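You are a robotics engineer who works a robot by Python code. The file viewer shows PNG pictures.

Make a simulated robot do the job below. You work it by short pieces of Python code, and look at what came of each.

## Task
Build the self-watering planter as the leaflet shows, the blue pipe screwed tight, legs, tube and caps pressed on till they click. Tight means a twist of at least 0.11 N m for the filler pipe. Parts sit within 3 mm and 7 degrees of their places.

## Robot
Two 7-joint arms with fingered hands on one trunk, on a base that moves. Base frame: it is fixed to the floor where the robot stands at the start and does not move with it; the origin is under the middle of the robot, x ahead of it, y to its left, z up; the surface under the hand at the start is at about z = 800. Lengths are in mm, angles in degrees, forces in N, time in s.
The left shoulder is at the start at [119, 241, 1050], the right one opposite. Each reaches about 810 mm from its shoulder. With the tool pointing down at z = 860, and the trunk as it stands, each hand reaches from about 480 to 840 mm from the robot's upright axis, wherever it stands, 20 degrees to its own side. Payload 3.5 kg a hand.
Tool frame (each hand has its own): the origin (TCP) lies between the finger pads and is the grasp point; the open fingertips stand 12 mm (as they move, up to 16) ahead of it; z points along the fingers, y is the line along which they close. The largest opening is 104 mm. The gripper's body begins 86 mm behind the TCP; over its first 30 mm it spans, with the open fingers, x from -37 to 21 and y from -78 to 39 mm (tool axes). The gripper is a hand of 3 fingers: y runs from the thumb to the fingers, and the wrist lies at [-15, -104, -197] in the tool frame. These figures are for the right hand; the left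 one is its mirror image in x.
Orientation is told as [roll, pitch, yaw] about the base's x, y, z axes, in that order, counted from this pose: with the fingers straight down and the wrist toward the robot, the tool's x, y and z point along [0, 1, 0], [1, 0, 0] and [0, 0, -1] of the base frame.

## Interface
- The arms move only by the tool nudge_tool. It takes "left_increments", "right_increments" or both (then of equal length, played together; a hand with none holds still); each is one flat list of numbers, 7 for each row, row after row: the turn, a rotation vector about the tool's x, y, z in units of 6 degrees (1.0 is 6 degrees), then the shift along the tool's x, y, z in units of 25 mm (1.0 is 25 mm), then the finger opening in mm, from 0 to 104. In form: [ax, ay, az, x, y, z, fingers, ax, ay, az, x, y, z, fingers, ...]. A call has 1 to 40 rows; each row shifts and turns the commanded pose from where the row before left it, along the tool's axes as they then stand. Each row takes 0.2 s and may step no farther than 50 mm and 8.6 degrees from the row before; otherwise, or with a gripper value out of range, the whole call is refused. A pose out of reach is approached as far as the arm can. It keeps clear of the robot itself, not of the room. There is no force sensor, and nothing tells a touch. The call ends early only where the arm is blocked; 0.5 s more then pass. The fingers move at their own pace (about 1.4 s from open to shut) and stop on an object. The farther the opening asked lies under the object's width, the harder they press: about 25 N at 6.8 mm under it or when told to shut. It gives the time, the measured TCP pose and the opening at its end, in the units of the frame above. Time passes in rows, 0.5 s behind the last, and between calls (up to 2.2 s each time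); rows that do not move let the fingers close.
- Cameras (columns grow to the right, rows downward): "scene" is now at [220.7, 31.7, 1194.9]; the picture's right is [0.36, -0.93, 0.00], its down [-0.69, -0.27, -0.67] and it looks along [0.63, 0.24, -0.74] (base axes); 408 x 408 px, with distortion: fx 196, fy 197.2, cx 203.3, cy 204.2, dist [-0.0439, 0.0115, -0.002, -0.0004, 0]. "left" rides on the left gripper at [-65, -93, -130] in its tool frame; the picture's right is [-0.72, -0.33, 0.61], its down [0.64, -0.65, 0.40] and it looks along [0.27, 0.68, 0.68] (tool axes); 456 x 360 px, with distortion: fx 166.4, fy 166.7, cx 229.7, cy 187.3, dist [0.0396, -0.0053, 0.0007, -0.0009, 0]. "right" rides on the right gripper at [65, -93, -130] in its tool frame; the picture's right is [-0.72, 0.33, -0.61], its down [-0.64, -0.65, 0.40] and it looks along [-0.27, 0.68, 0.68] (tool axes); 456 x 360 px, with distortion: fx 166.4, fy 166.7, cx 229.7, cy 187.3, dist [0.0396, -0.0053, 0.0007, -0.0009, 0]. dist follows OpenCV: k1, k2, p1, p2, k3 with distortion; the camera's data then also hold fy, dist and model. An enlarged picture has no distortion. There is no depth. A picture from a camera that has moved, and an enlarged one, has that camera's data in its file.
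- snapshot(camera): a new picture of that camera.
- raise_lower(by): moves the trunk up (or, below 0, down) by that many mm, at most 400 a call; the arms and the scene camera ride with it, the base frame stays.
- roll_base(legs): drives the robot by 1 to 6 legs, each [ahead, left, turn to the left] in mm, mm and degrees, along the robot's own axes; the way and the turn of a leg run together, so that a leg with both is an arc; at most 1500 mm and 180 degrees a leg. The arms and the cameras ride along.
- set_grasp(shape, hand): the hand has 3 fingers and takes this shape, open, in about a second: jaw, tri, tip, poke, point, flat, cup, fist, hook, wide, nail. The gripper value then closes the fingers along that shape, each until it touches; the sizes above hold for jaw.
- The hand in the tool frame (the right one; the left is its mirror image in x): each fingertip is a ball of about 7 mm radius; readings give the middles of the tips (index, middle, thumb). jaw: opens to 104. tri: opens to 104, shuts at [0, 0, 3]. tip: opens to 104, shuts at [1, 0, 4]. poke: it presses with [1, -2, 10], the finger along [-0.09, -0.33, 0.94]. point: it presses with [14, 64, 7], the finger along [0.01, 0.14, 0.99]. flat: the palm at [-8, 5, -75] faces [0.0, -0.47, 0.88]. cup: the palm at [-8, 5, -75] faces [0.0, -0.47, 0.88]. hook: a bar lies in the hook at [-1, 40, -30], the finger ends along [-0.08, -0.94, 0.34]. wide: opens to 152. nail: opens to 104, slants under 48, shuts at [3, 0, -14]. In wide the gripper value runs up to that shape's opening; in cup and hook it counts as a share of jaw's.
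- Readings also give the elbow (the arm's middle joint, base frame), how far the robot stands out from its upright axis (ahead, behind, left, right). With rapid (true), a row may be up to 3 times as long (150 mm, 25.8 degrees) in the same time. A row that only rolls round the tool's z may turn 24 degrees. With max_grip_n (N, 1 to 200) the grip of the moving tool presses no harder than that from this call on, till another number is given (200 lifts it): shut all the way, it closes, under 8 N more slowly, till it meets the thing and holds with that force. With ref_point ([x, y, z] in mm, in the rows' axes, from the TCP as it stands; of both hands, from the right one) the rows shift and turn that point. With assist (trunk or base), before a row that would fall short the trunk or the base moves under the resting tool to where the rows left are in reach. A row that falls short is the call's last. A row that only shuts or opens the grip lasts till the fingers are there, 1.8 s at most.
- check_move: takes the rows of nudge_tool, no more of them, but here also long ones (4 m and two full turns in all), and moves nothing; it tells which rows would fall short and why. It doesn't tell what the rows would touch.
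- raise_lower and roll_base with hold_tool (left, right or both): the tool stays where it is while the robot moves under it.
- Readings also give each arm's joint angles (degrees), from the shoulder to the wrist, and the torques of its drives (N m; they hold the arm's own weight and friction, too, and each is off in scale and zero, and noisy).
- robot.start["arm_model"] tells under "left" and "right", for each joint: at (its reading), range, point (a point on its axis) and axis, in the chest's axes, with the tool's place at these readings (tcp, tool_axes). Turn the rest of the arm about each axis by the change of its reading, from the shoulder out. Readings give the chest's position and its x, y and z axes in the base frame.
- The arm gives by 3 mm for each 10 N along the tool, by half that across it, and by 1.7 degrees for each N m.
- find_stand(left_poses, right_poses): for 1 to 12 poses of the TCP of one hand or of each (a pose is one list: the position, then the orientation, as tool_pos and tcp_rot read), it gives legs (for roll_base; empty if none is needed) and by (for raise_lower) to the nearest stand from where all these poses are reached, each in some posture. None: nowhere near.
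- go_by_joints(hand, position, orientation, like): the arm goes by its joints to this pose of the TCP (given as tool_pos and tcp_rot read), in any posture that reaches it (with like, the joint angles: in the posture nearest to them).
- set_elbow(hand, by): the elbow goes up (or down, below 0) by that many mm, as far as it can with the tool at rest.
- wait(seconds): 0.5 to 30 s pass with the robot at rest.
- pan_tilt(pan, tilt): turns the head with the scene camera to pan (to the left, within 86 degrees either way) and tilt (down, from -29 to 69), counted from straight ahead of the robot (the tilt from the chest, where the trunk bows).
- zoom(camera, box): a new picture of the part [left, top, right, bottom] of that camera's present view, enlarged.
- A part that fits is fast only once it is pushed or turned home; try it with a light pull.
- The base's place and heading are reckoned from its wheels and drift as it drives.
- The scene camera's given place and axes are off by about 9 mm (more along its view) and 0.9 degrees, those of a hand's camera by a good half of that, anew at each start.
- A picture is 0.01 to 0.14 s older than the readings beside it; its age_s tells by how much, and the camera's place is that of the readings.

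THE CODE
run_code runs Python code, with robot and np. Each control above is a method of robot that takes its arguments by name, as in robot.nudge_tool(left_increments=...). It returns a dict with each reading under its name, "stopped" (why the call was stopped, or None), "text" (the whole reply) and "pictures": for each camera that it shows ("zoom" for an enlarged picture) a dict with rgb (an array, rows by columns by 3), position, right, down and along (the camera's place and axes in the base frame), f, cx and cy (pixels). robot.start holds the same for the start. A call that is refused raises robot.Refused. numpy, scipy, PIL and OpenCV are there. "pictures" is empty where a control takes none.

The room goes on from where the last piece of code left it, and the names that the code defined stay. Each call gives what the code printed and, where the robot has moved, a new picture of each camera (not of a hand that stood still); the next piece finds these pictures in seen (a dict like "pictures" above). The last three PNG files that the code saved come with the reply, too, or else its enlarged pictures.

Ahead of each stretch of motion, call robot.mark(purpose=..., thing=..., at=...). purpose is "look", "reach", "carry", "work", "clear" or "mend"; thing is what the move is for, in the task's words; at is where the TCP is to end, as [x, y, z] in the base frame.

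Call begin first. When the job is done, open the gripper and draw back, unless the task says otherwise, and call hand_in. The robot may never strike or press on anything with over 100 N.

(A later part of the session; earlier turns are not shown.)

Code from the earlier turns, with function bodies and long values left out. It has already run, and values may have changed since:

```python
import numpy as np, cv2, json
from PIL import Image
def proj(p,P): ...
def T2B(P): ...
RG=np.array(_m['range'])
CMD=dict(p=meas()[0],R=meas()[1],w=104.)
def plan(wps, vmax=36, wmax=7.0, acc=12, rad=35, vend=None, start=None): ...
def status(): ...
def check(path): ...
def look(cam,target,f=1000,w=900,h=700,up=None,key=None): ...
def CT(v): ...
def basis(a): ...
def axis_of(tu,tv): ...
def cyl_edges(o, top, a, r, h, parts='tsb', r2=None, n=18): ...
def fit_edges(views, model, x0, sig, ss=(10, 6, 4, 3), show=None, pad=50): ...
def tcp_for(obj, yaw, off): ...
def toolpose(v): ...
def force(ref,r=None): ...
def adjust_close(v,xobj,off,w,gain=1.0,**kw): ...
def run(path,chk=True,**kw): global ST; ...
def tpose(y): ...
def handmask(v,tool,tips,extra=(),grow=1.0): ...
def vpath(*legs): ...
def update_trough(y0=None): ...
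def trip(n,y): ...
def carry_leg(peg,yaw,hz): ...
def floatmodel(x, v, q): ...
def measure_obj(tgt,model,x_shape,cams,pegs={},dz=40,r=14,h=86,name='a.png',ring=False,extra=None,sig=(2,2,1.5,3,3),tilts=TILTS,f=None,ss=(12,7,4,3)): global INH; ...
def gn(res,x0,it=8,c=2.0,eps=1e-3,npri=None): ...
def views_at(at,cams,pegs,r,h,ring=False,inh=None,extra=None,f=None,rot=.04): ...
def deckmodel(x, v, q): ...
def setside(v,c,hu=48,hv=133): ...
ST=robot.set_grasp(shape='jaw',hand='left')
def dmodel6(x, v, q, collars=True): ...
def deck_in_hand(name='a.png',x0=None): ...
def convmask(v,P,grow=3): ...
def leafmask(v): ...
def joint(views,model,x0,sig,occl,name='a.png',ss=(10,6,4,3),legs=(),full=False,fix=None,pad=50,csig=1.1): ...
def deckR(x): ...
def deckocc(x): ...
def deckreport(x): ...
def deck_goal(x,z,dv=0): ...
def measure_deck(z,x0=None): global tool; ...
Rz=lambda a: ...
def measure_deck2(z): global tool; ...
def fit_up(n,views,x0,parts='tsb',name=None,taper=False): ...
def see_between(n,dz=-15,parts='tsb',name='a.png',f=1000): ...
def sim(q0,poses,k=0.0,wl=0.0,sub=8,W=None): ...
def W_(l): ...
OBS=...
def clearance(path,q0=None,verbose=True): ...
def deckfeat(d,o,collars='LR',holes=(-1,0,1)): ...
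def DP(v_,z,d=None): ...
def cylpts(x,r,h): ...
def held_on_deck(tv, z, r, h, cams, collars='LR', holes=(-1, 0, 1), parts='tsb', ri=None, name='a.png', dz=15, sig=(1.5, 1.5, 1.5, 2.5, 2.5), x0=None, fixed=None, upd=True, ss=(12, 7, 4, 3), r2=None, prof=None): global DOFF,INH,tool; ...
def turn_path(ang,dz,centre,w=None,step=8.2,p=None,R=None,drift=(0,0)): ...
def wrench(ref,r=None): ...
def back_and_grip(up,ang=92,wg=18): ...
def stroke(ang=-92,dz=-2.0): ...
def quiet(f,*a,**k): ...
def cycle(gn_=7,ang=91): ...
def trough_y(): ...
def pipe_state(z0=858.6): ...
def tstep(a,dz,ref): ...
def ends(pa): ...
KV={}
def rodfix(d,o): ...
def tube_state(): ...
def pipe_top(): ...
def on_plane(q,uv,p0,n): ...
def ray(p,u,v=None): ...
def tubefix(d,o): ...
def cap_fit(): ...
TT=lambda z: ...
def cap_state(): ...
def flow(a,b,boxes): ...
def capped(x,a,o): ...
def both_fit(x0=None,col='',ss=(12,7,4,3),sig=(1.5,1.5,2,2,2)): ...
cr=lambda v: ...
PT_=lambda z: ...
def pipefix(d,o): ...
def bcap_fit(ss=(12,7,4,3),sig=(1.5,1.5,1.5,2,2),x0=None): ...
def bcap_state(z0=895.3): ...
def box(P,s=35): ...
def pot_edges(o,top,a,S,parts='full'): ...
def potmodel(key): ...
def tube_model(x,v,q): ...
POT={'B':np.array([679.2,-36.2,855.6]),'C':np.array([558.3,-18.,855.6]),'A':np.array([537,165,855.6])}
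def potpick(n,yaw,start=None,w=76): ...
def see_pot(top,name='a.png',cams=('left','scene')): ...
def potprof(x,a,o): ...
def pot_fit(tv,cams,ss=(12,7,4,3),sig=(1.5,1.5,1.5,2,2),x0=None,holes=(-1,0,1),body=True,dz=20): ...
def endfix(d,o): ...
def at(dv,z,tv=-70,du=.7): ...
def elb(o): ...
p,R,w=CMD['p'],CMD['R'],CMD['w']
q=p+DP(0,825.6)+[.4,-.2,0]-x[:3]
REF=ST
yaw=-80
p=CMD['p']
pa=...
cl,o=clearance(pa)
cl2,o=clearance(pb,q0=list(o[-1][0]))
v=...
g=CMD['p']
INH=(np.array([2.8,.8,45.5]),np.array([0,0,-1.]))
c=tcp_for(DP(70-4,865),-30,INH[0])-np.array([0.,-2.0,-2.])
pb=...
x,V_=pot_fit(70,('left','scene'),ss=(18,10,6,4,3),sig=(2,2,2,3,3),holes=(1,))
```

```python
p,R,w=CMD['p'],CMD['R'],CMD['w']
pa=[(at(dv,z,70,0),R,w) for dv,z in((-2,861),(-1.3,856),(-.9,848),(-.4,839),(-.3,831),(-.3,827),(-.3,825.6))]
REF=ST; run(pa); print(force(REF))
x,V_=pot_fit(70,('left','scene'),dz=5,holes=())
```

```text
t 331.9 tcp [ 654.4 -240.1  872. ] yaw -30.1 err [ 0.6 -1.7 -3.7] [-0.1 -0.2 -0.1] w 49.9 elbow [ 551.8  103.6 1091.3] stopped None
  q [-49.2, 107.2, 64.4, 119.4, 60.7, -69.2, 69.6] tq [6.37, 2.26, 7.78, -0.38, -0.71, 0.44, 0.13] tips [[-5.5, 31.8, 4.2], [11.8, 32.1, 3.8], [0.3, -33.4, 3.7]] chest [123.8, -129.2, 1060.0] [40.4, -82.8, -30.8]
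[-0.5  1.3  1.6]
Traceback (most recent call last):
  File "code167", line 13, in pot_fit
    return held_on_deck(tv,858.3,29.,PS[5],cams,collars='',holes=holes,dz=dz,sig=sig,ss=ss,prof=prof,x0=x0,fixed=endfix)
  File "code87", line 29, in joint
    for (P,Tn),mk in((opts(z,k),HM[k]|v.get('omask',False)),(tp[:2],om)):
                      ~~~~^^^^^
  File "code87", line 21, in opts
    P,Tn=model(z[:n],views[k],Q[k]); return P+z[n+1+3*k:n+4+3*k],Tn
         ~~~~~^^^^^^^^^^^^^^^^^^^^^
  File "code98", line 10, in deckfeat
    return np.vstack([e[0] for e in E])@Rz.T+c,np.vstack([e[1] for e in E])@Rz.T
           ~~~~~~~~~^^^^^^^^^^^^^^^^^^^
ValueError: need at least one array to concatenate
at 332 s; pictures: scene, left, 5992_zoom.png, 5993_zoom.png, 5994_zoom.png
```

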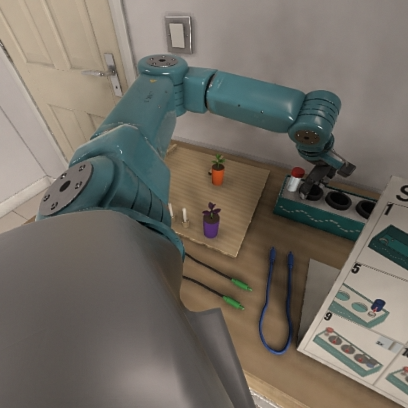

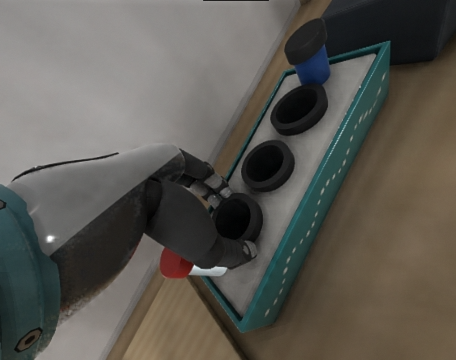

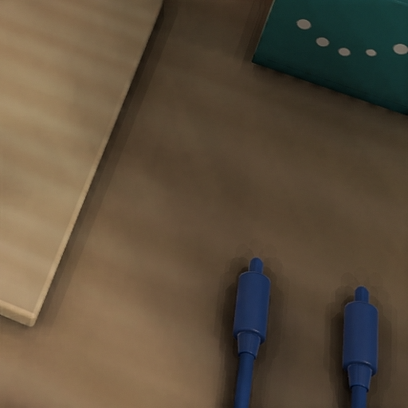

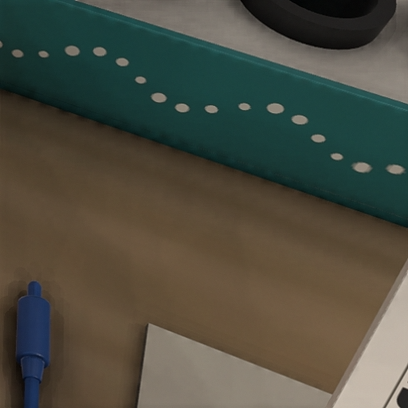

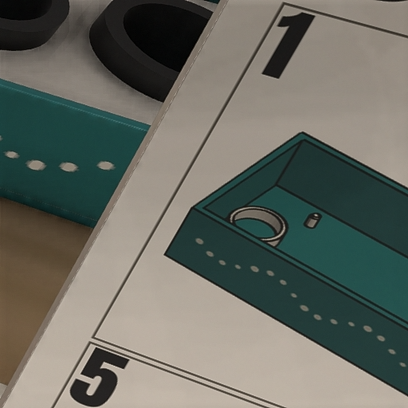

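```python
_deckfeat=deckfeat
def deckfeat(d,o,collars='LR',holes=(-1,0,1)):
    if not collars and not holes: return np.zeros((0,3)),np.zeros((0,3))
    return _deckfeat(d,o,collars,holes)
x,V_=pot_fit(70,('left','scene'),dz=5,holes=())
```

```text
joint [ 655.81 -238.58  826.75   -0.24   -0.88    0.2     0.27    0.46] sd [0.33 0.24 0.24 0.22 0.31 0.22 0.08 0.09] 
  troughyaw 0.04 cams [ 0.9  -1.06  0.02  0.15 -0.08  0.22] med 0.26 [(75, 78, 17), (103, 78, 17)]
in hand [ 2.2  1.1 45.6] [-0.9  0.4] foot-target [  0.5  -0.6 -31.6] tilt [-0.2 -0.9] tool-cmd [-0.1 -1.5 -3.4]
at 332 s; pictures: a.png
```

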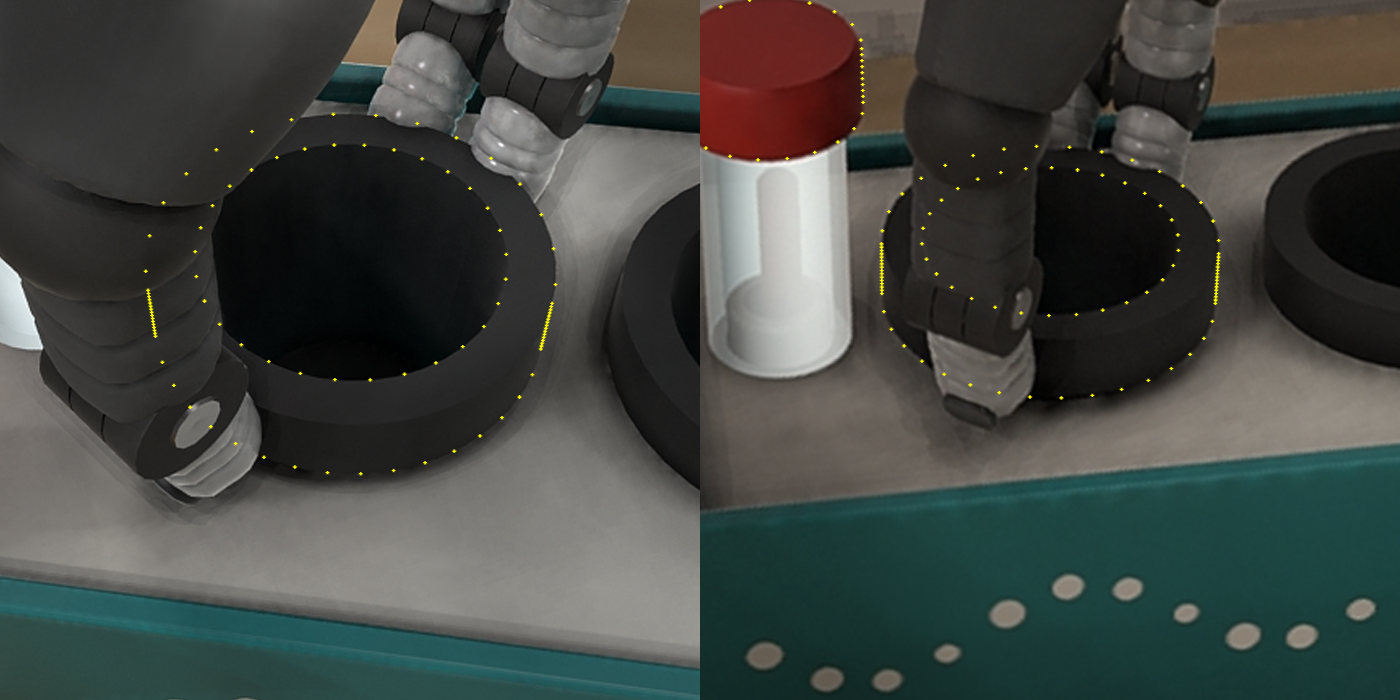

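```python
p,R,w=CMD['p'],CMD['R'],CMD['w']; q=p+[-.3,.4,-2.1]
quiet(run,[(q,R,w),(q,R,69)])
x,V_=pot_fit(70,('left','scene'),dz=5,holes=(),x0=np.r_[DP(70,823.9),0,0])
ks=look('scene',[470,20,860],1700,1000,800)
v=KV['potC_l']; u=proj(CT(v),np.array([559,-17.5,812])).astype(int); c=cv2.resize(v['rgb'][u[1]-75:u[1]+75,u[0]-75:u[0]+75],(800,800),interpolation=cv2.INTER_CUBIC)
c=np.clip(c.astype(float)*3,0,255).astype(np.uint8); print('mm/px',np.linalg.norm(CT(v)['position']-[559,-17.5,812])/v['f']*150/800, CT(v)['position'])
Image.fromarray(np.hstack([ks['rgb'],c])).save('b.png')
Image.fromarray(np.hstack([KV['purple_l']['rgb'],KV['green_l']['rgb']])).save('c.png')
```

```text
joint [ 655.22 -238.93  823.26    0.08    0.14    0.07    0.23    0.47] sd [0.27 0.23 0.2  0.2  0.3  0.23 0.1  0.09] 
  troughyaw 0.03 cams [ 2.31  0.53 -0.98  0.13 -0.16  0.21] med 0.23 [(75, 77, 17), (91, 77, 17)]
in hand [ 1.8  1.  46.8] [0.1 0.2] foot-target [  0.   -0.9 -35. ] tilt [0.1 0.1] tool-cmd [-0.2 -1.9 -3.6]
mm/px 0.054900602449604416 [545.7   4.8 956.1]
at 333 s; pictures: scene, left, a.png, b.png, c.png
```

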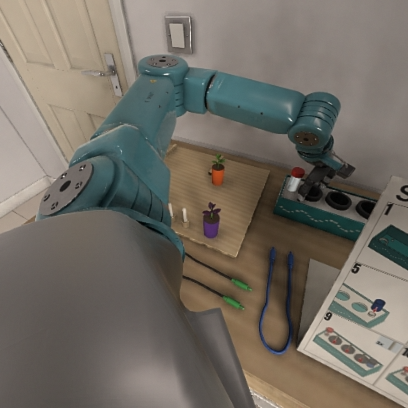

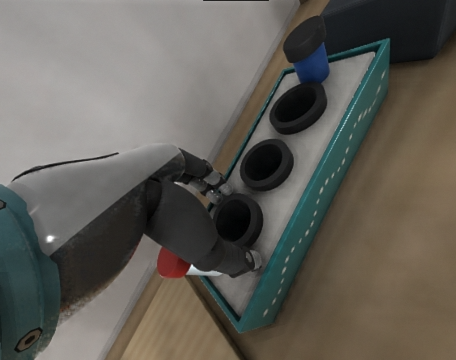

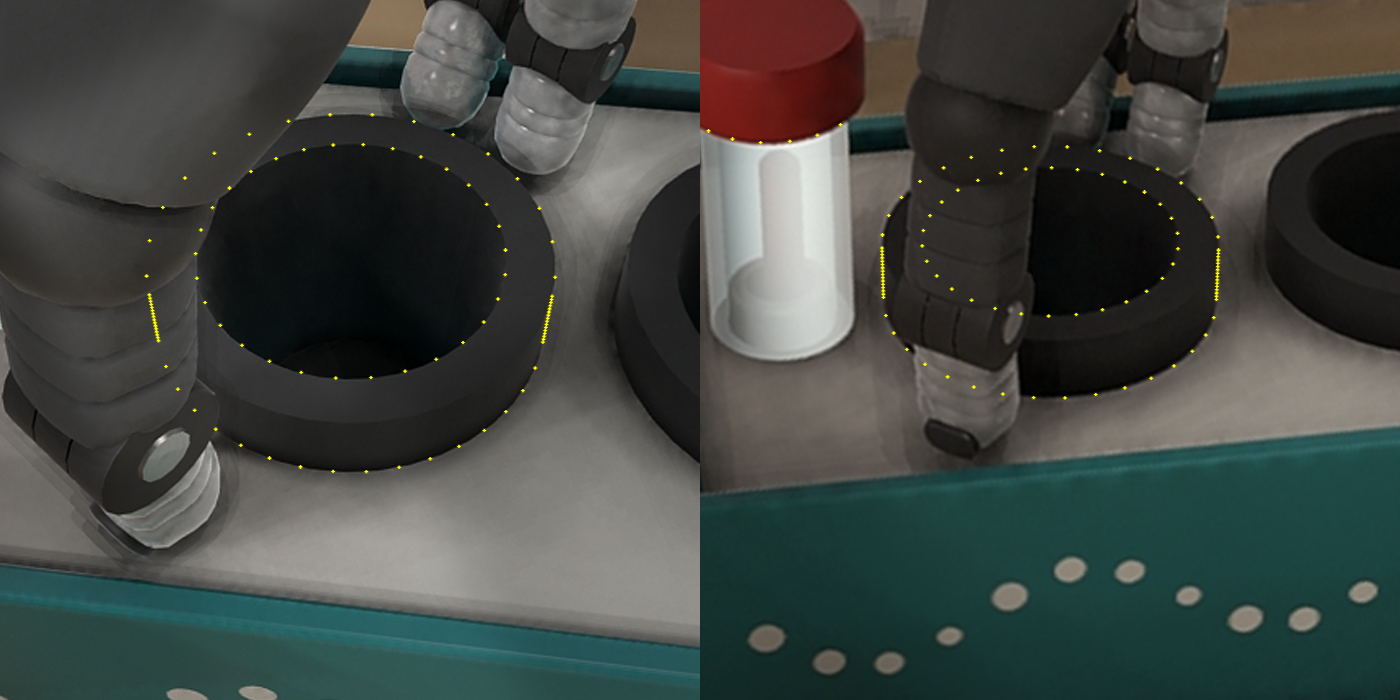

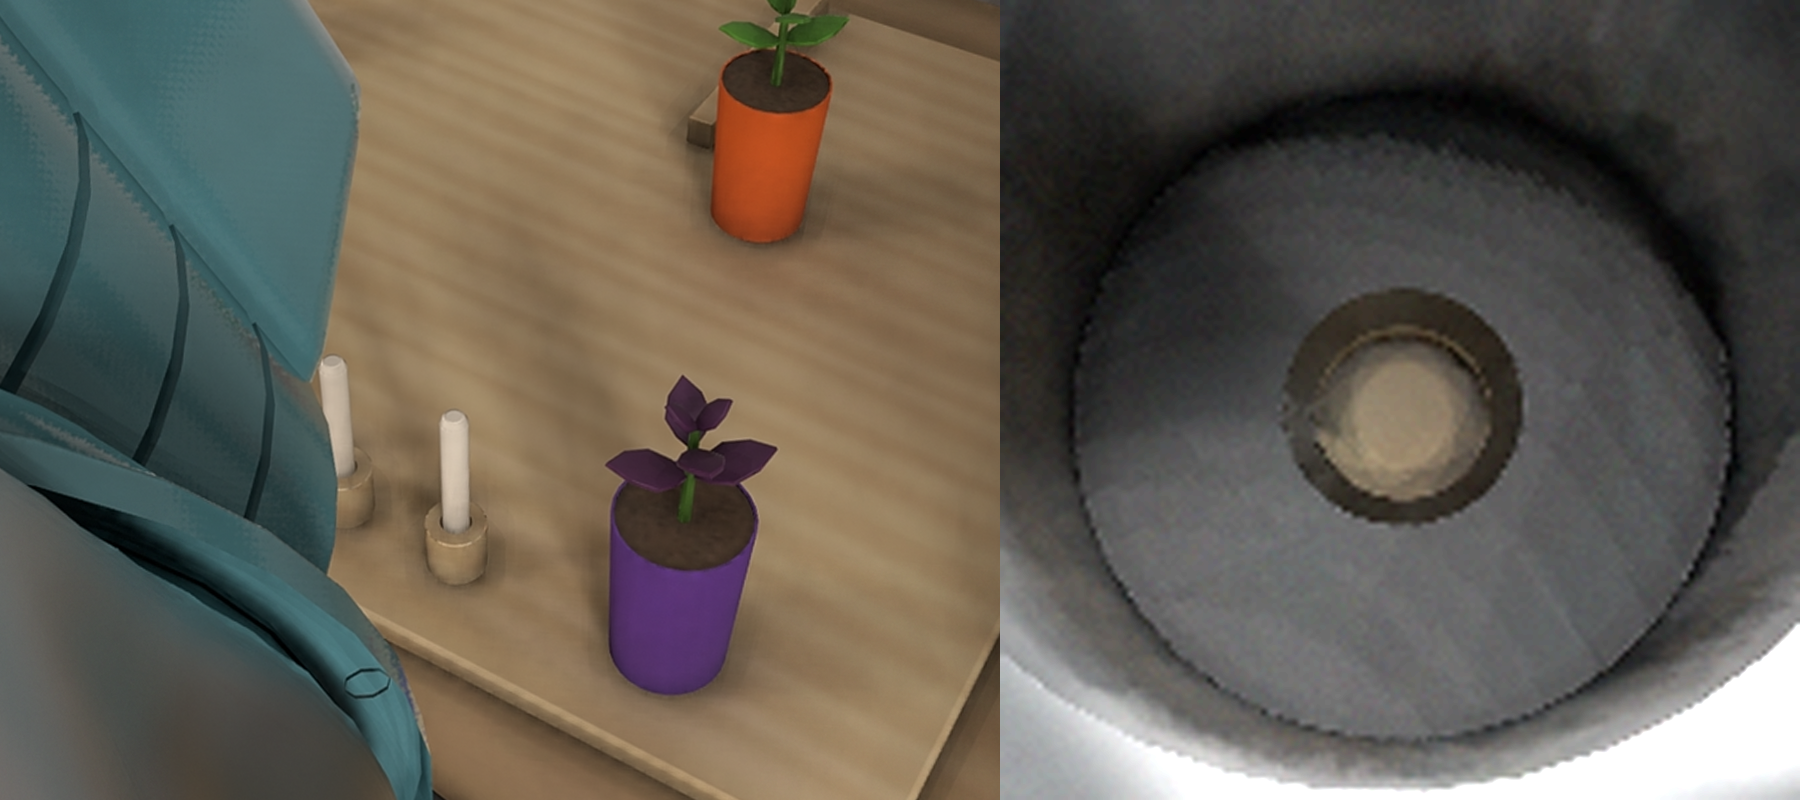

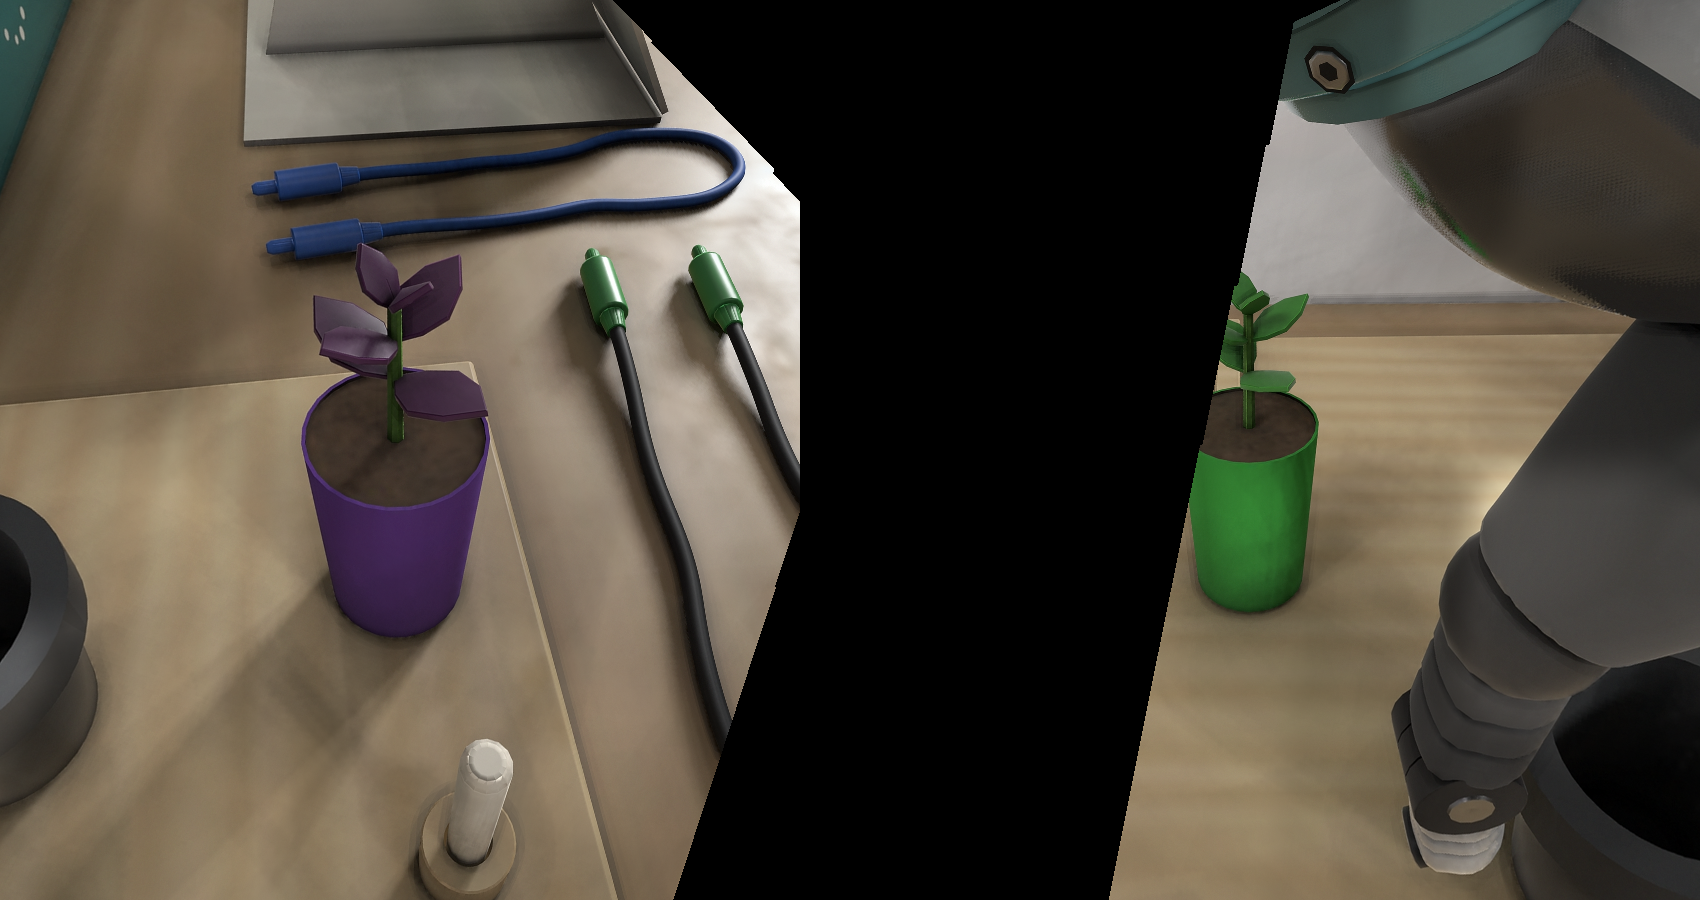

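```python
def tri2(qa,ua,qb,ub):
    a,b=ray(qa,ua),ray(qb,ub); oa,ob=qa['position'],qb['position']; t=np.linalg.lstsq(np.c_[a,-b],ob-oa,rcond=None)[0]; A,B=oa+a*t[0],ob+b*t[1]; return (A+B)/2,np.linalg.norm(A-B)
qa,qb=CT(ks),CT(KV['purple_l'])
for ua in[(606,464),(776,449),(683,376),(732,399),(690,462),(672,395)]:
    r=sorted([(tri2(qa,ua,qb,ub),ub) for ub in[(487,413),(460,255),(360,244),(432,285),(314,297),(322,352)]],key=lambda z:z[0][1])[:2]
    print(ua,[(z[0][0].round(),round(z[0][1],1),z[1]) for z in r])
def wick_model(x,v,q):
    z=np.array([0,0,1.]); a=axis_of(x[4],x[5]); return cyl_edges(q['position'],x[:3],a,x[3],38,'ts',n=14)
ks['mask']=None
WK={}
WK['w3']=fit_edges([ks,KV['purple_l'],KV['wicks_l']],wick_model,[459.3,26.4,869,4,0,0],[2,2,2,.5,2,2],ss=(10,6,4,3),show='a.png')
def plant_model(x,v,q): return cyl_edges(q['position'],x[:3],np.array([0,0,1.]),x[3],x[4],'fsb',x[5],n=18)
PL={}
PL['purple']=fit_edges([ks,KV['purple_l']],plant_model,[463,-41,866.8,19,57,16],[3,3,2,1,2,2],ss=(14,10,6,4,3),show='b.png')
PL['orange']=fit_edges([ks,KV['orange_l2']],plant_model,np.r_[650.8,18.3,PL['purple'][2:]],[3,3,2,1,2,2],ss=(14,10,6,4,3),show='c.png')
```

```text
(606, 464) [(array([452., -24., 888.]), np.float64(0.7), (487, 413)), (array([448., -34., 906.]), np.float64(19.6), (460, 255))]
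(776, 449) [(array([469., -60., 898.]), np.float64(0.0), (360, 244)), (array([479., -58., 889.]), np.float64(0.8), (314, 297))]
(683, 376) [(array([479., -30., 900.]), np.float64(0.4), (322, 352)), (array([469., -36., 914.]), np.float64(5.7), (360, 244))]
(732, 399) [(array([470., -47., 908.]), np.float64(0.3), (360, 244)), (array([479., -44., 899.]), np.float64(1.0), (314, 297))]
(690, 462) [(array([452., -46., 903.]), np.float64(2.9), (460, 255)), (array([457., -45., 898.]), np.float64(3.7), (432, 285))]
(672, 395) [(array([461., -34., 909.]), np.float64(1.9), (432, 285)), (array([457., -36., 914.]), np.float64(2.5), (460, 255))]
fit [460.07  26.67 868.5    3.76  -0.98  -0.43] sd [0.08 0.09 0.15 0.03 0.23 0.31] n 100 med 0.40
fit [465.5  -40.45 867.85  19.09  59.68  16.46] sd [0.04 0.04 0.16 0.06 0.28 0.06] n 138 med 0.47
fit [651.68  19.14 867.49  18.91  57.73  16.47] sd [0.11 0.03 0.13 0.07 0.21 0.07] n 144 med 0.41
at 333 s; pictures: a.png, b.png, c.png
```

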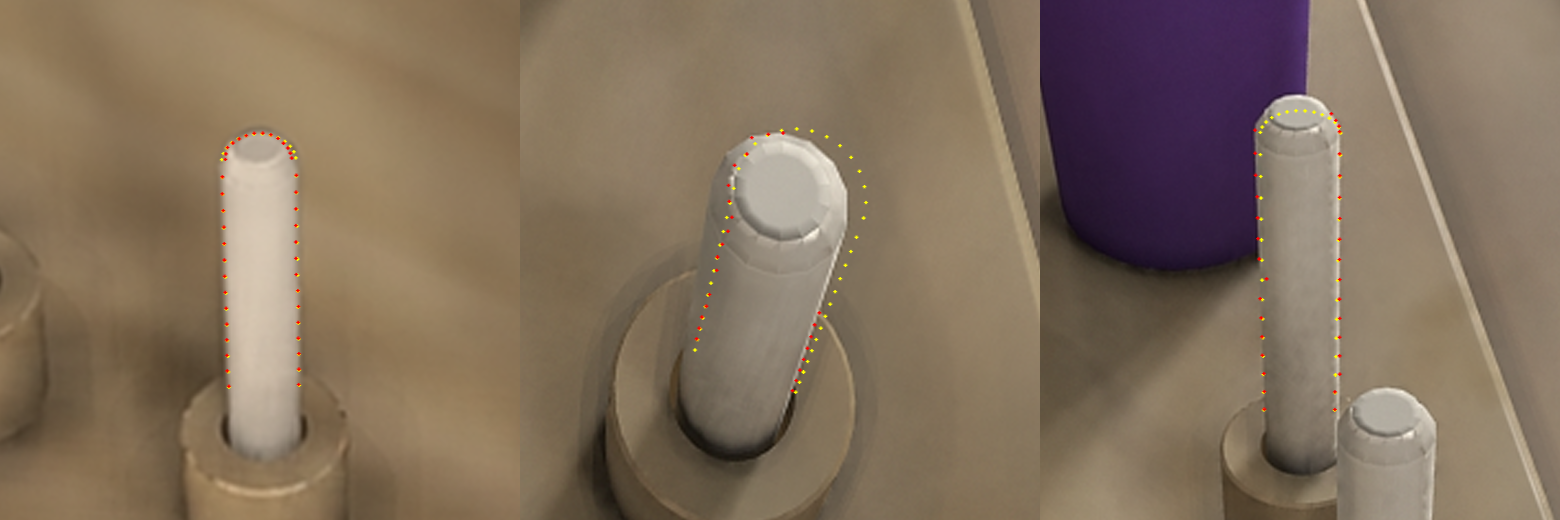

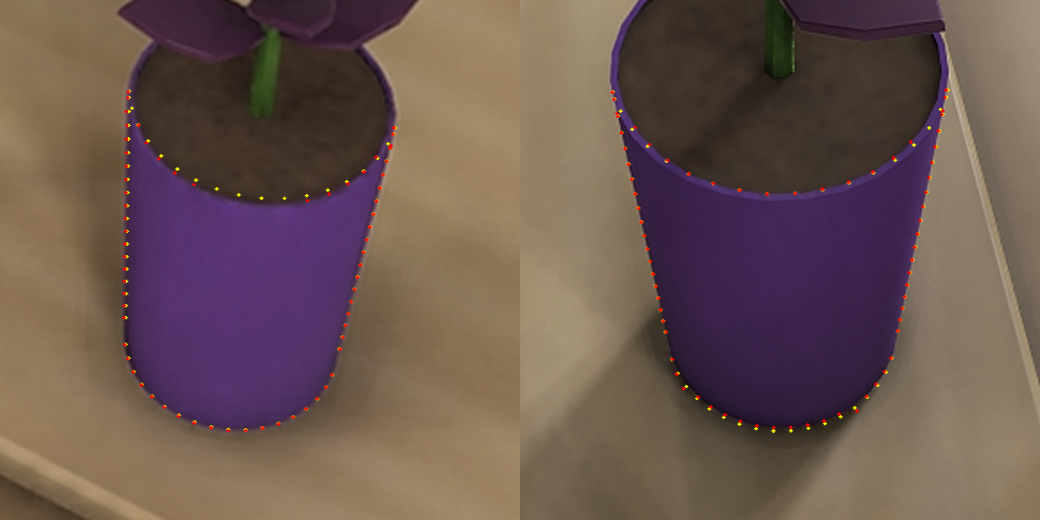

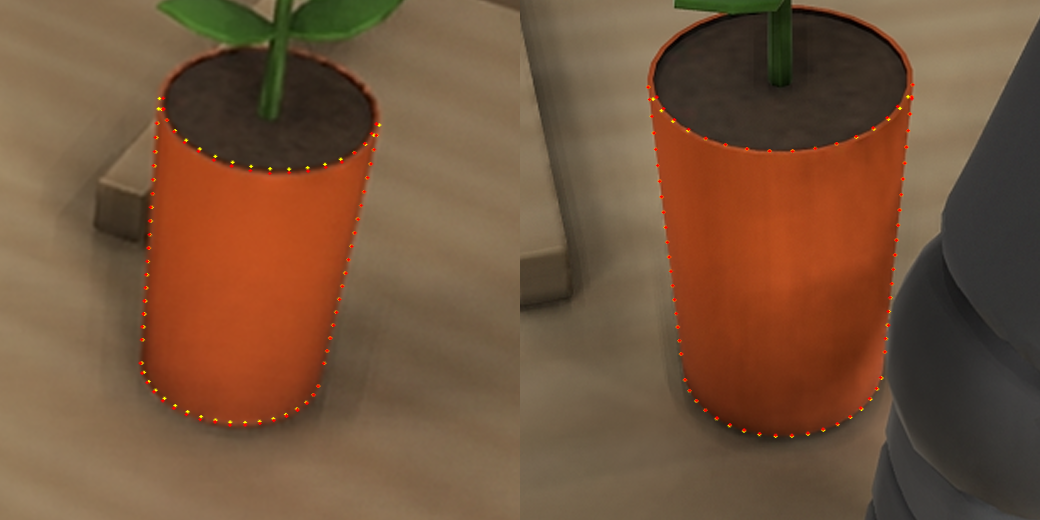

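```python
OBS['purple']=(465.3,-40.5,22,911); OBS['orange']=(651.5,19,22,911)
WP={'w1':np.array([460.5,106.5,870.]),'w2':np.array([460.2,66.5,870.]),'w3':np.array([460,26.6,870.])}
def flags(o): 
    Q=np.array([a[0] for a in o]); return (np.minimum(Q-RG[:,0],RG[:,1]-Q).min(0)).round()
for n in('w1','w3'):
  for yaw in(-80,-90,-100,-110,-120):
    g=tcp_for(WP[n],yaw,(-.7,-.5,-2.5))+[0,1.5,2]; p=CMD['p']
    pa=plan([(p+[0,-2,70],None,None),((600,-150,958),-60,50),((525,0,955),yaw,None),(g+[0,0,62],yaw,None),(g,None,None)],rad=[25,70,50,15],vend=8)
    print(n,yaw,len(pa),check(pa)[:150].replace('\n',' ')[:100 if not check(pa).startswith('every') else 20]); cl,o=clearance(pa); print('   ',elb(o),flags(o))
```

```text
w1 -80 19 every row is in reac
clear [(('cam', 'leaf'), 54), (('upper', 'w1'), 75), (('elbow', 'w1'), 77)] min elbow z 915 max joint step 10 end q [ -44.   24.   98.  132.  114. -102.  -49.]
    [231. 259. 915.] [ 22.  39.  39.  12.  43.   5. 104.]
w1 -90 19 every row is in reac
clear [(('cam', 'leaf'), 54), (('upper', 'w1'), 75), (('elbow', 'w1'), 77)] min elbow z 926 max joint step 11 end q [ -45.   27.   97.  129.  117. -103.  -56.]
    [244. 266. 926.] [ 21.  39.  41.  14.  40.   3. 104.]
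w1 -100 20 every row is in reac
clear [(('cam', 'leaf'), 54), (('upper', 'w1'), 74), (('elbow', 'w1'), 76)] min elbow z 933 max joint step 11 end q [ -47.   31.   95.  127.  120. -106.  -64.]
    [368. 254. 933.] [ 19.  39.  42.  16.  37.   1. 104.]
w1 -110 22 every row is in reac
clear [(('cam', 'leaf'), 53), (('upper', 'w1'), 76), (('elbow', 'w1'), 78)] min elbow z 941 max joint step 10 end q [ -50.   34.   93.  125.  122. -108.  -71.]
    [376. 254. 941.] [ 16.  39.  44.  17.  34.   0. 101.]
w1 -120 23 every row is in reac
clear [(('cam', 'leaf'), 54), (('upper', 'w1'), 78), (('elbow', 'w1'), 81)] min elbow z 952 max joint step 12 end q [ -52.   37.   92.  124.  123. -109.  -79.]
    [421. 237. 952.] [14. 39. 45. 17. 32.  0. 93.]
w3 -80 18 every row is in reac
clear [(('cam', 'leaf'), 53), (('upper', 'w1'), 74), (('elbow', 'w1'), 77)] min elbow z 892 max joint step 10 end q [-36.  30.  91. 144. 110. -98. -31.]
    [278. 250. 892.] [ 22.  39.  47.   0.  46.   8. 104.]
w3 -90 18 every row is in reac
clear [(('cam', 'leaf'), 53), (('upper', 'w1'), 75), (('elbow', 'w1'), 77)] min elbow z 901 max joint step 10 end q [-36.  34.  89. 141. 113. -99. -38.]
    [291. 254. 901.] [ 22.  39.  50.   3.  43.   7. 104.]
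w3 -100 19 every row is in reac
clear [(('cam', 'leaf'), 53), (('upper', 'w1'), 75), (('elbow', 'w1'), 77)] min elbow z 910 max joint step 10 end q [ -38.   37.   87.  138.  116. -101.  -46.]
    [306. 258. 910.] [ 22.  39.  52.   6.  40.   6. 104.]
w3 -110 20 every row is in reac
clear [(('cam', 'leaf'), 54), (('upper', 'w1'), 76), (('elbow', 'w1'), 78)] min elbow z 922 max joint step 11 end q [ -39.   41.   85.  136.  119. -102.  -53.]
    [321. 261. 922.] [ 22.  39.  54.   8.  37.   4. 104.]
w3 -120 22 every row is in reac
clear [(('cam', 'leaf'), 53), (('upper', 'w1'), 78), (('elbow', 'w1'), 81)] min elbow z 932 max joint step 10 end q [ -40.   44.   83.  134.  121. -104.  -61.]
    [348. 260. 932.] [ 22.  39.  57.  10.  34.   3. 104.]
at 333 s; pictures: scene
```

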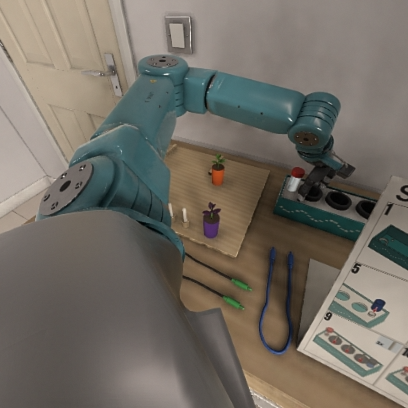

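```python
yaw=-85; g=tcp_for(WP['w1'],yaw,(-.7,-.5,-1.0))+[0.5,1.5,2]; p=CMD['p']
pa=plan([(p+[0,-2,70],None,None),((600,-150,958),-58,None),((528,5,950),-80,None),(g+[0,0,42],yaw,None)],rad=[25,70,60],vend=9)
robot.mark(purpose='reach',thing='wick',at=list(T2B(g)))
clearance(pa); run(pa)
ST=robot.set_grasp(shape='tip',hand='left'); CMD['w']=104; status()
v=look('left',WP['w1']+[0,-20,0],500,900,800); Image.fromarray(v['rgb']).save('a.png')
```

```text
clear [(('cam', 'leaf'), 53), (('upper', 'w1'), 74), (('elbow', 'w1'), 77)] min elbow z 918 max joint step 10 end q [ -43.   32.  106.  129.  122. -108.  -45.]
t 337.1 tcp [463.1 105.3 909.7] yaw -84.9 err [ 1.4 -2.3 -3.3] [ 0.2 -0.1  0.1] w 70.0 elbow [256.9 270.3 936.3] stopped None
  q [-44.2, 30.8, 103.2, 129.8, 120.0, -105.5, -46.1] tq [-3.74, 3.15, 4.9, 0.23, 0.46, 0.41, 0.13] tips [[-5.8, 41.2, 3.9], [10.7, 41.9, 3.7], [-0.3, -42.7, 2.7]] chest [123.8, -129.3, 1058.6] [40.4, -82.8, -30.8]
t 338.0 tcp [463.4 105.1 909.7] yaw -84.9 err [ 1.6 -2.5 -3.3] [0.3 0.  0.1] w 97.6 elbow [256.9 270.3 936.3] stopped None
  q [-44.2, 30.8, 103.2, 129.9, 119.9, -105.5, -46.0] tq [-3.34, 2.95, 5.11, 0.14, 0.55, 0.42, 0.08] tips [[-0.7, 57.4, 2.0], [9.3, -3.2, -44.8], [0.3, -58.8, 2.1]] chest [123.9, -129.4, 1058.6] [40.4, -82.8, -30.8]
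at 338 s; pictures: scene, left, a.png
```

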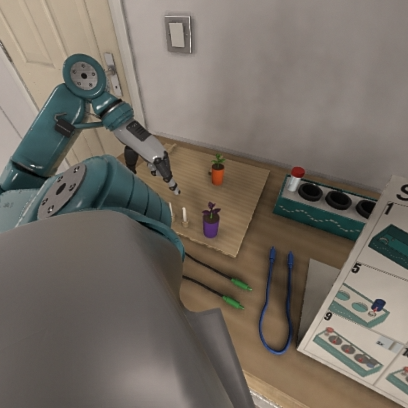

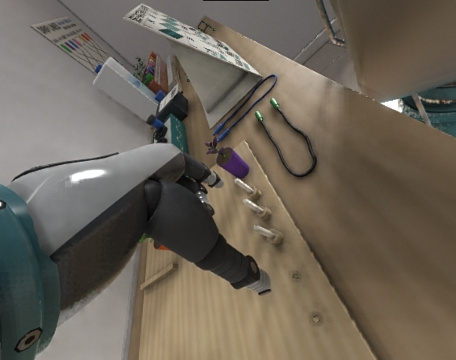

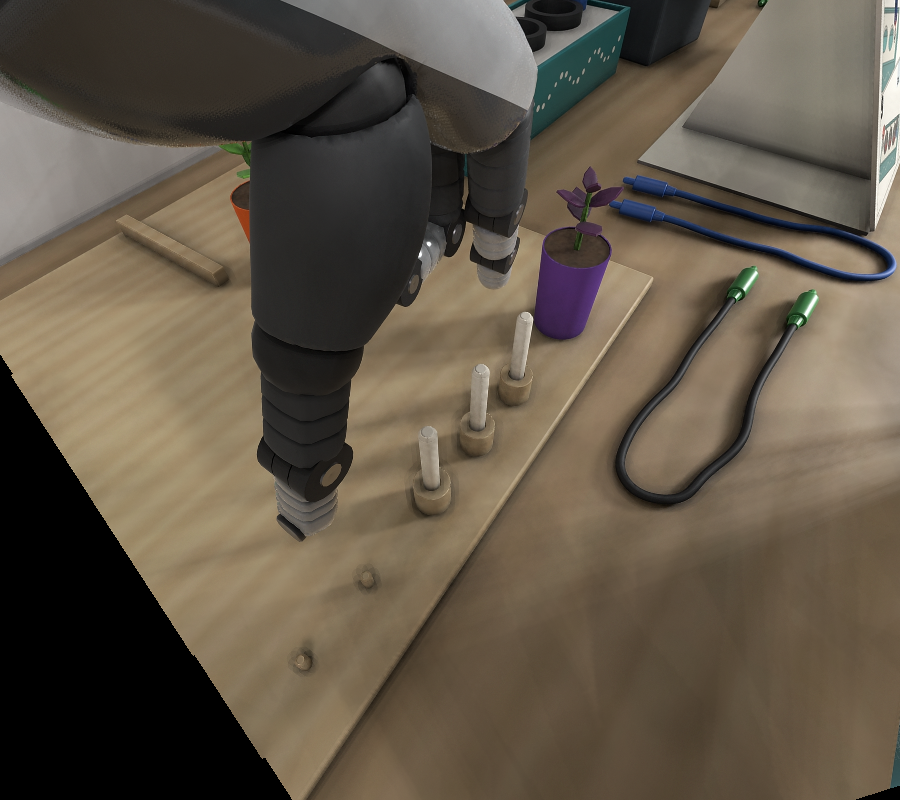

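```python
WR=3.85
def wick_edges(o,top,a,L=38,parts='s',n=16):
    e1,e2=basis(a); t=np.linspace(0,6.283,12,endpoint=False)[:,None]
    E=[cyl_edges(o,top-a*3.2,a,WR,L,'s',n=n)]
    if 'c' in parts: E.append(cyl_edges(o,top,a,2.7,1,'t',n=8))
    return E
def see_wick(top,name='a.png',f=1300):
    v=look('left',top+[0,0,-18],f,600,700); tl=toolpose(v); v['mask']=handmask(v,tl,ST['left_fingertips'],grow=1.02)
    def m(x,v,q):
        E=wick_edges(q['position'],x[:3],axis_of(x[3],x[4]),36,'sc')+[cyl_edges(q['position'],np.r_[x[:2]-np.tan(np.radians(x[3:5]))*45,x[2]-45.3],np.array([0,0,1.]),8.9,16,'sb',n=8)]
        return np.vstack([e[0] for e in E]),np.vstack([e[1] for e in E])
    x=fit_edges([v],m,np.r_[top,0,0],[2,2,.5,.6,.6],show=name,pad=110,ss=(16,10,5,3)); print('in tool',tl[1].T@(x[:3]-tl[0])); return v,x
p,R=CMD['p'],CMD['R']; g=p+[-2.6,.3,-41]
pa=[(p+(g-p)*t,R,24) for t in(.04,.1,.18,.27,.38,.52,.68,.84,.95,1)]
run(pa); v,x=see_wick(WP['w1'])
```

```text
t 340.7 tcp [460.5 105.4 870.8] yaw -84.9 err [ 1.4 -2.5 -1.2] [0.3 0.  0.1] w 23.9 elbow [226.  267.9 933.6] stopped None
  q [-46.1, 25.4, 96.6, 131.0, 115.5, -100.6, -53.1] tq [-3.46, 1.81, 5.35, 0.72, 0.62, 0.4, 0.07] tips [[0.2, 18.8, 4.7], [9.0, -4.7, -46.9], [0.0, -20.0, 3.5]] chest [124.4, -129.7, 1055.6] [40.4, -82.8, -30.8]
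fit [460.46 105.74 870.52   0.02   0.16] sd [0.23 0.28 0.39 0.17 0.2 ] n 64 med 0.29
in tool [-0.2 -0.1 -1.7]
at 341 s; pictures: scene, left, a.png
```

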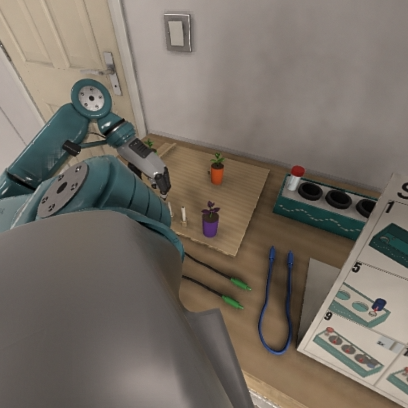

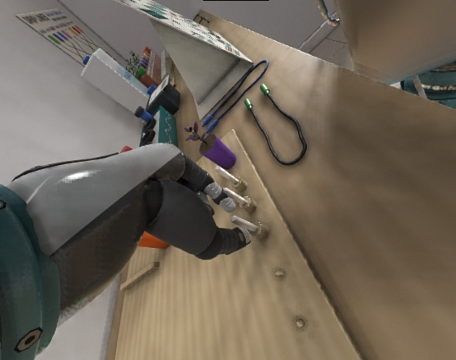

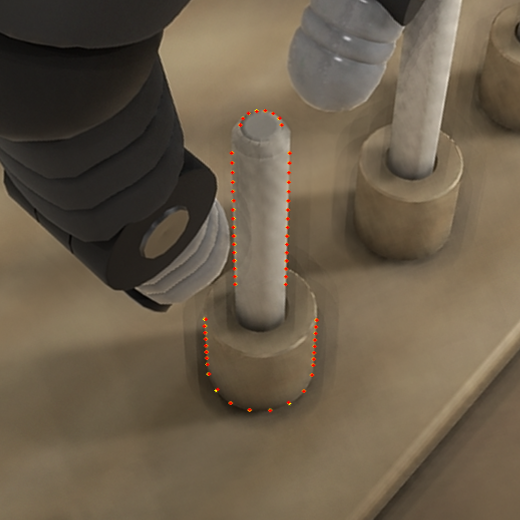

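```python
p,R=CMD['p'],CMD['R']; q=p+[0,0,-.8]
quiet(run,[(q,R,24),(q,R,0)],max_grip_n=7); status()
g=CMD['p']
tv=-70; c=tcp_for(DP(tv,880),-36,(0,-.3,59.5))-np.array([0.,-1.7,-2.])
pb=plan([(g+[0,0,36],None,None),((530,60,940),-82,None),((612,-180,948),-72,None),(c+[-6,70,6],-48,None),(c,-36,None)],rad=[12,60,60,40],acc=8,vend=7)
print(len(pb),check(pb)[:100]); clearance(pb); print(np.array([a[0] for a in pb]).round()[:8])
v=look('left',WP['w1']+[0,0,-18],1300,600,700); Image.fromarray(v['rgb']).save('a.png')
```

```text
t 342.2 tcp [459.  106.3 869.4] yaw -84.9 err [-0.1 -1.6 -1.8] [0.3 0.  0.1] w 3.1 elbow [226.6 265.6 932.7] stopped None
  q [-46.0, 25.1, 96.4, 131.2, 115.3, -100.6, -53.2] tq [-3.64, 1.71, 5.24, 0.49, 0.6, 0.37, 0.07] tips [[-1.2, 9.0, 3.9], [8.9, -2.8, -50.2], [0.2, -7.8, 3.5]] chest [124.4, -129.7, 1055.6] [40.4, -82.8, -30.8]
20 every row is in reach
left fingertips at the last pose, as now bent (base frame): [[741.0, -185.0, 9
clear [(('cam', 'leaf'), 48), (('wrist', 'leaf'), 86), (('fore', 'leaf'), 98)] min elbow z 934 max joint step 11 end q [-40. 135.  59.  96.  80. -63.  65.]
[[459. 108. 877.]
 [459. 108. 890.]
 [464. 105. 908.]
 [485.  90. 919.]
 [512.  70. 931.]
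 [532.  44. 939.]
 [546.  13. 942.]
 [558. -21. 943.]]
at 342 s; pictures: scene, left, a.png
```

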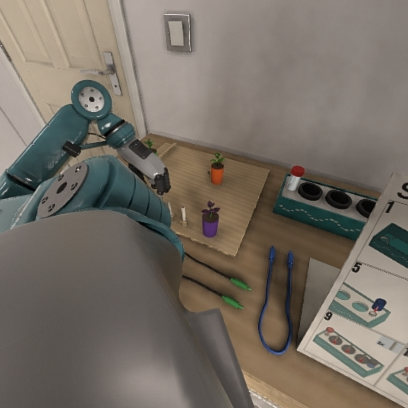

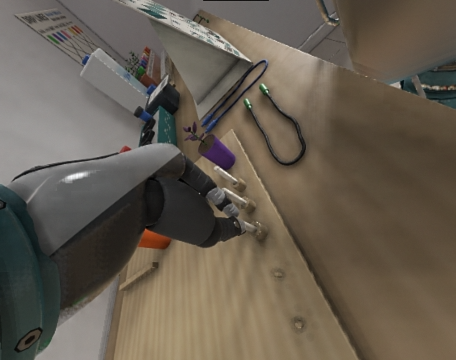

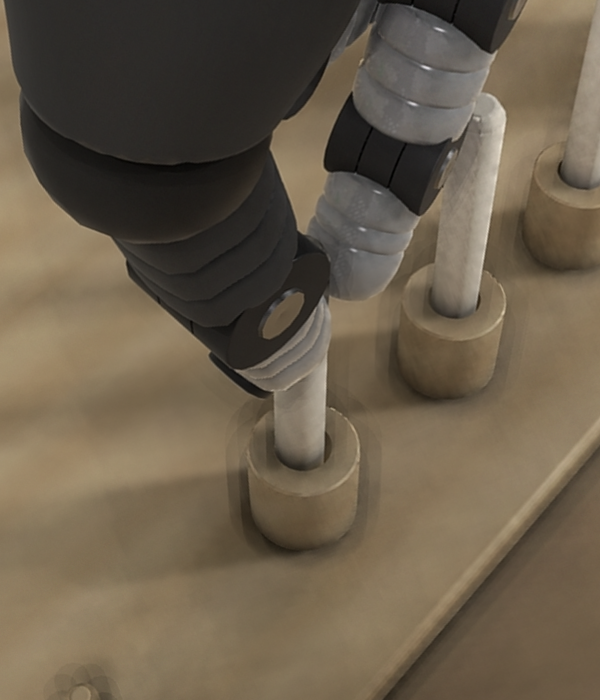

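```python
v=look('scene',WP['w1']+[0,0,0],5000,800,800); vl=look('left',WP['w1']+[0,0,-8],3000,800,800)
im=v['rgb'].copy(); il=vl['rgb'].copy(); tl=toolpose(vl)
for vv,i_ in((v,im),(vl,il)):
    q=CT(vv)
    for P,col in [(WP['w1'],(255,0,0))]+[(tl[0]+tl[1]@np.array(ST['left_fingertips'][k]),(255,255,0)) for k in(0,2)]:
        cv2.circle(i_,tuple(int(a) for a in proj(q,P)),3,col,-1)
Image.fromarray(np.hstack([im,il])).save('a.png')
```

```text
at 342 s; pictures: a.png
```

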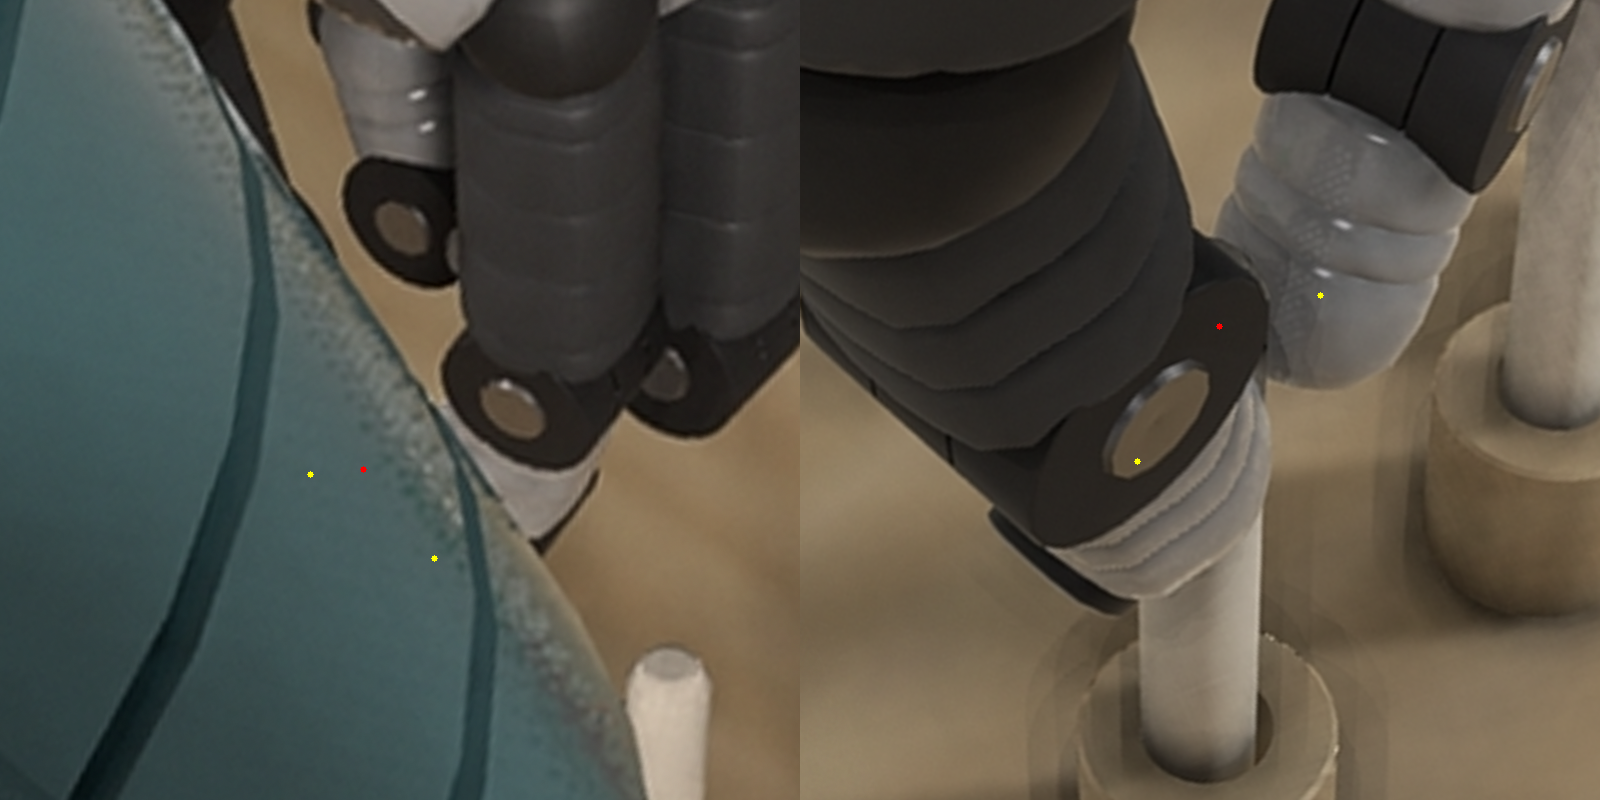

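```python
robot.mark(purpose='carry',thing='wick',at=list(T2B(c-[0,0,66])))
p,R=CMD['p'],CMD['R']; run([(p+[.7,0,z],R,0) for z in(3,8,15,22,26)])
WL=61.5
def wick_prof(x,a,o): return [cyl_edges(o,x[:3]+a*(WL-14),a,WR,WL-14-3.2,'s',n=22),cyl_edges(o,x[:3]+a*1.5,a,3.2,1,'b',n=6)]
v=look('left',WP['w1']+[0,0,0],1500,700,800); vs_=look('scene',WP['w1']+[0,0,10],3500,700,800)
Image.fromarray(np.hstack([v['rgb'],vs_['rgb']])).save('a.png')
```

```text
t 343.6 tcp [460.7 106.6 894.3] yaw -84.9 err [ 0.8 -1.2 -2.9] [0.2 0.  0.1] w 2.9 elbow [236.1 274.9 943.5] stopped None
  q [-47.7, 27.7, 101.4, 130.5, 119.6, -101.8, -50.2] tq [-3.92, 1.7, 5.5, 0.38, 0.62, 0.36, 0.09] tips [[-1.2, 9.0, 3.9], [9.1, -1.9, -59.6], [0.2, -7.8, 3.5]] chest [124.4, -129.7, 1055.6] [40.4, -82.8, -30.8]
at 344 s; pictures: scene, left, a.png
```

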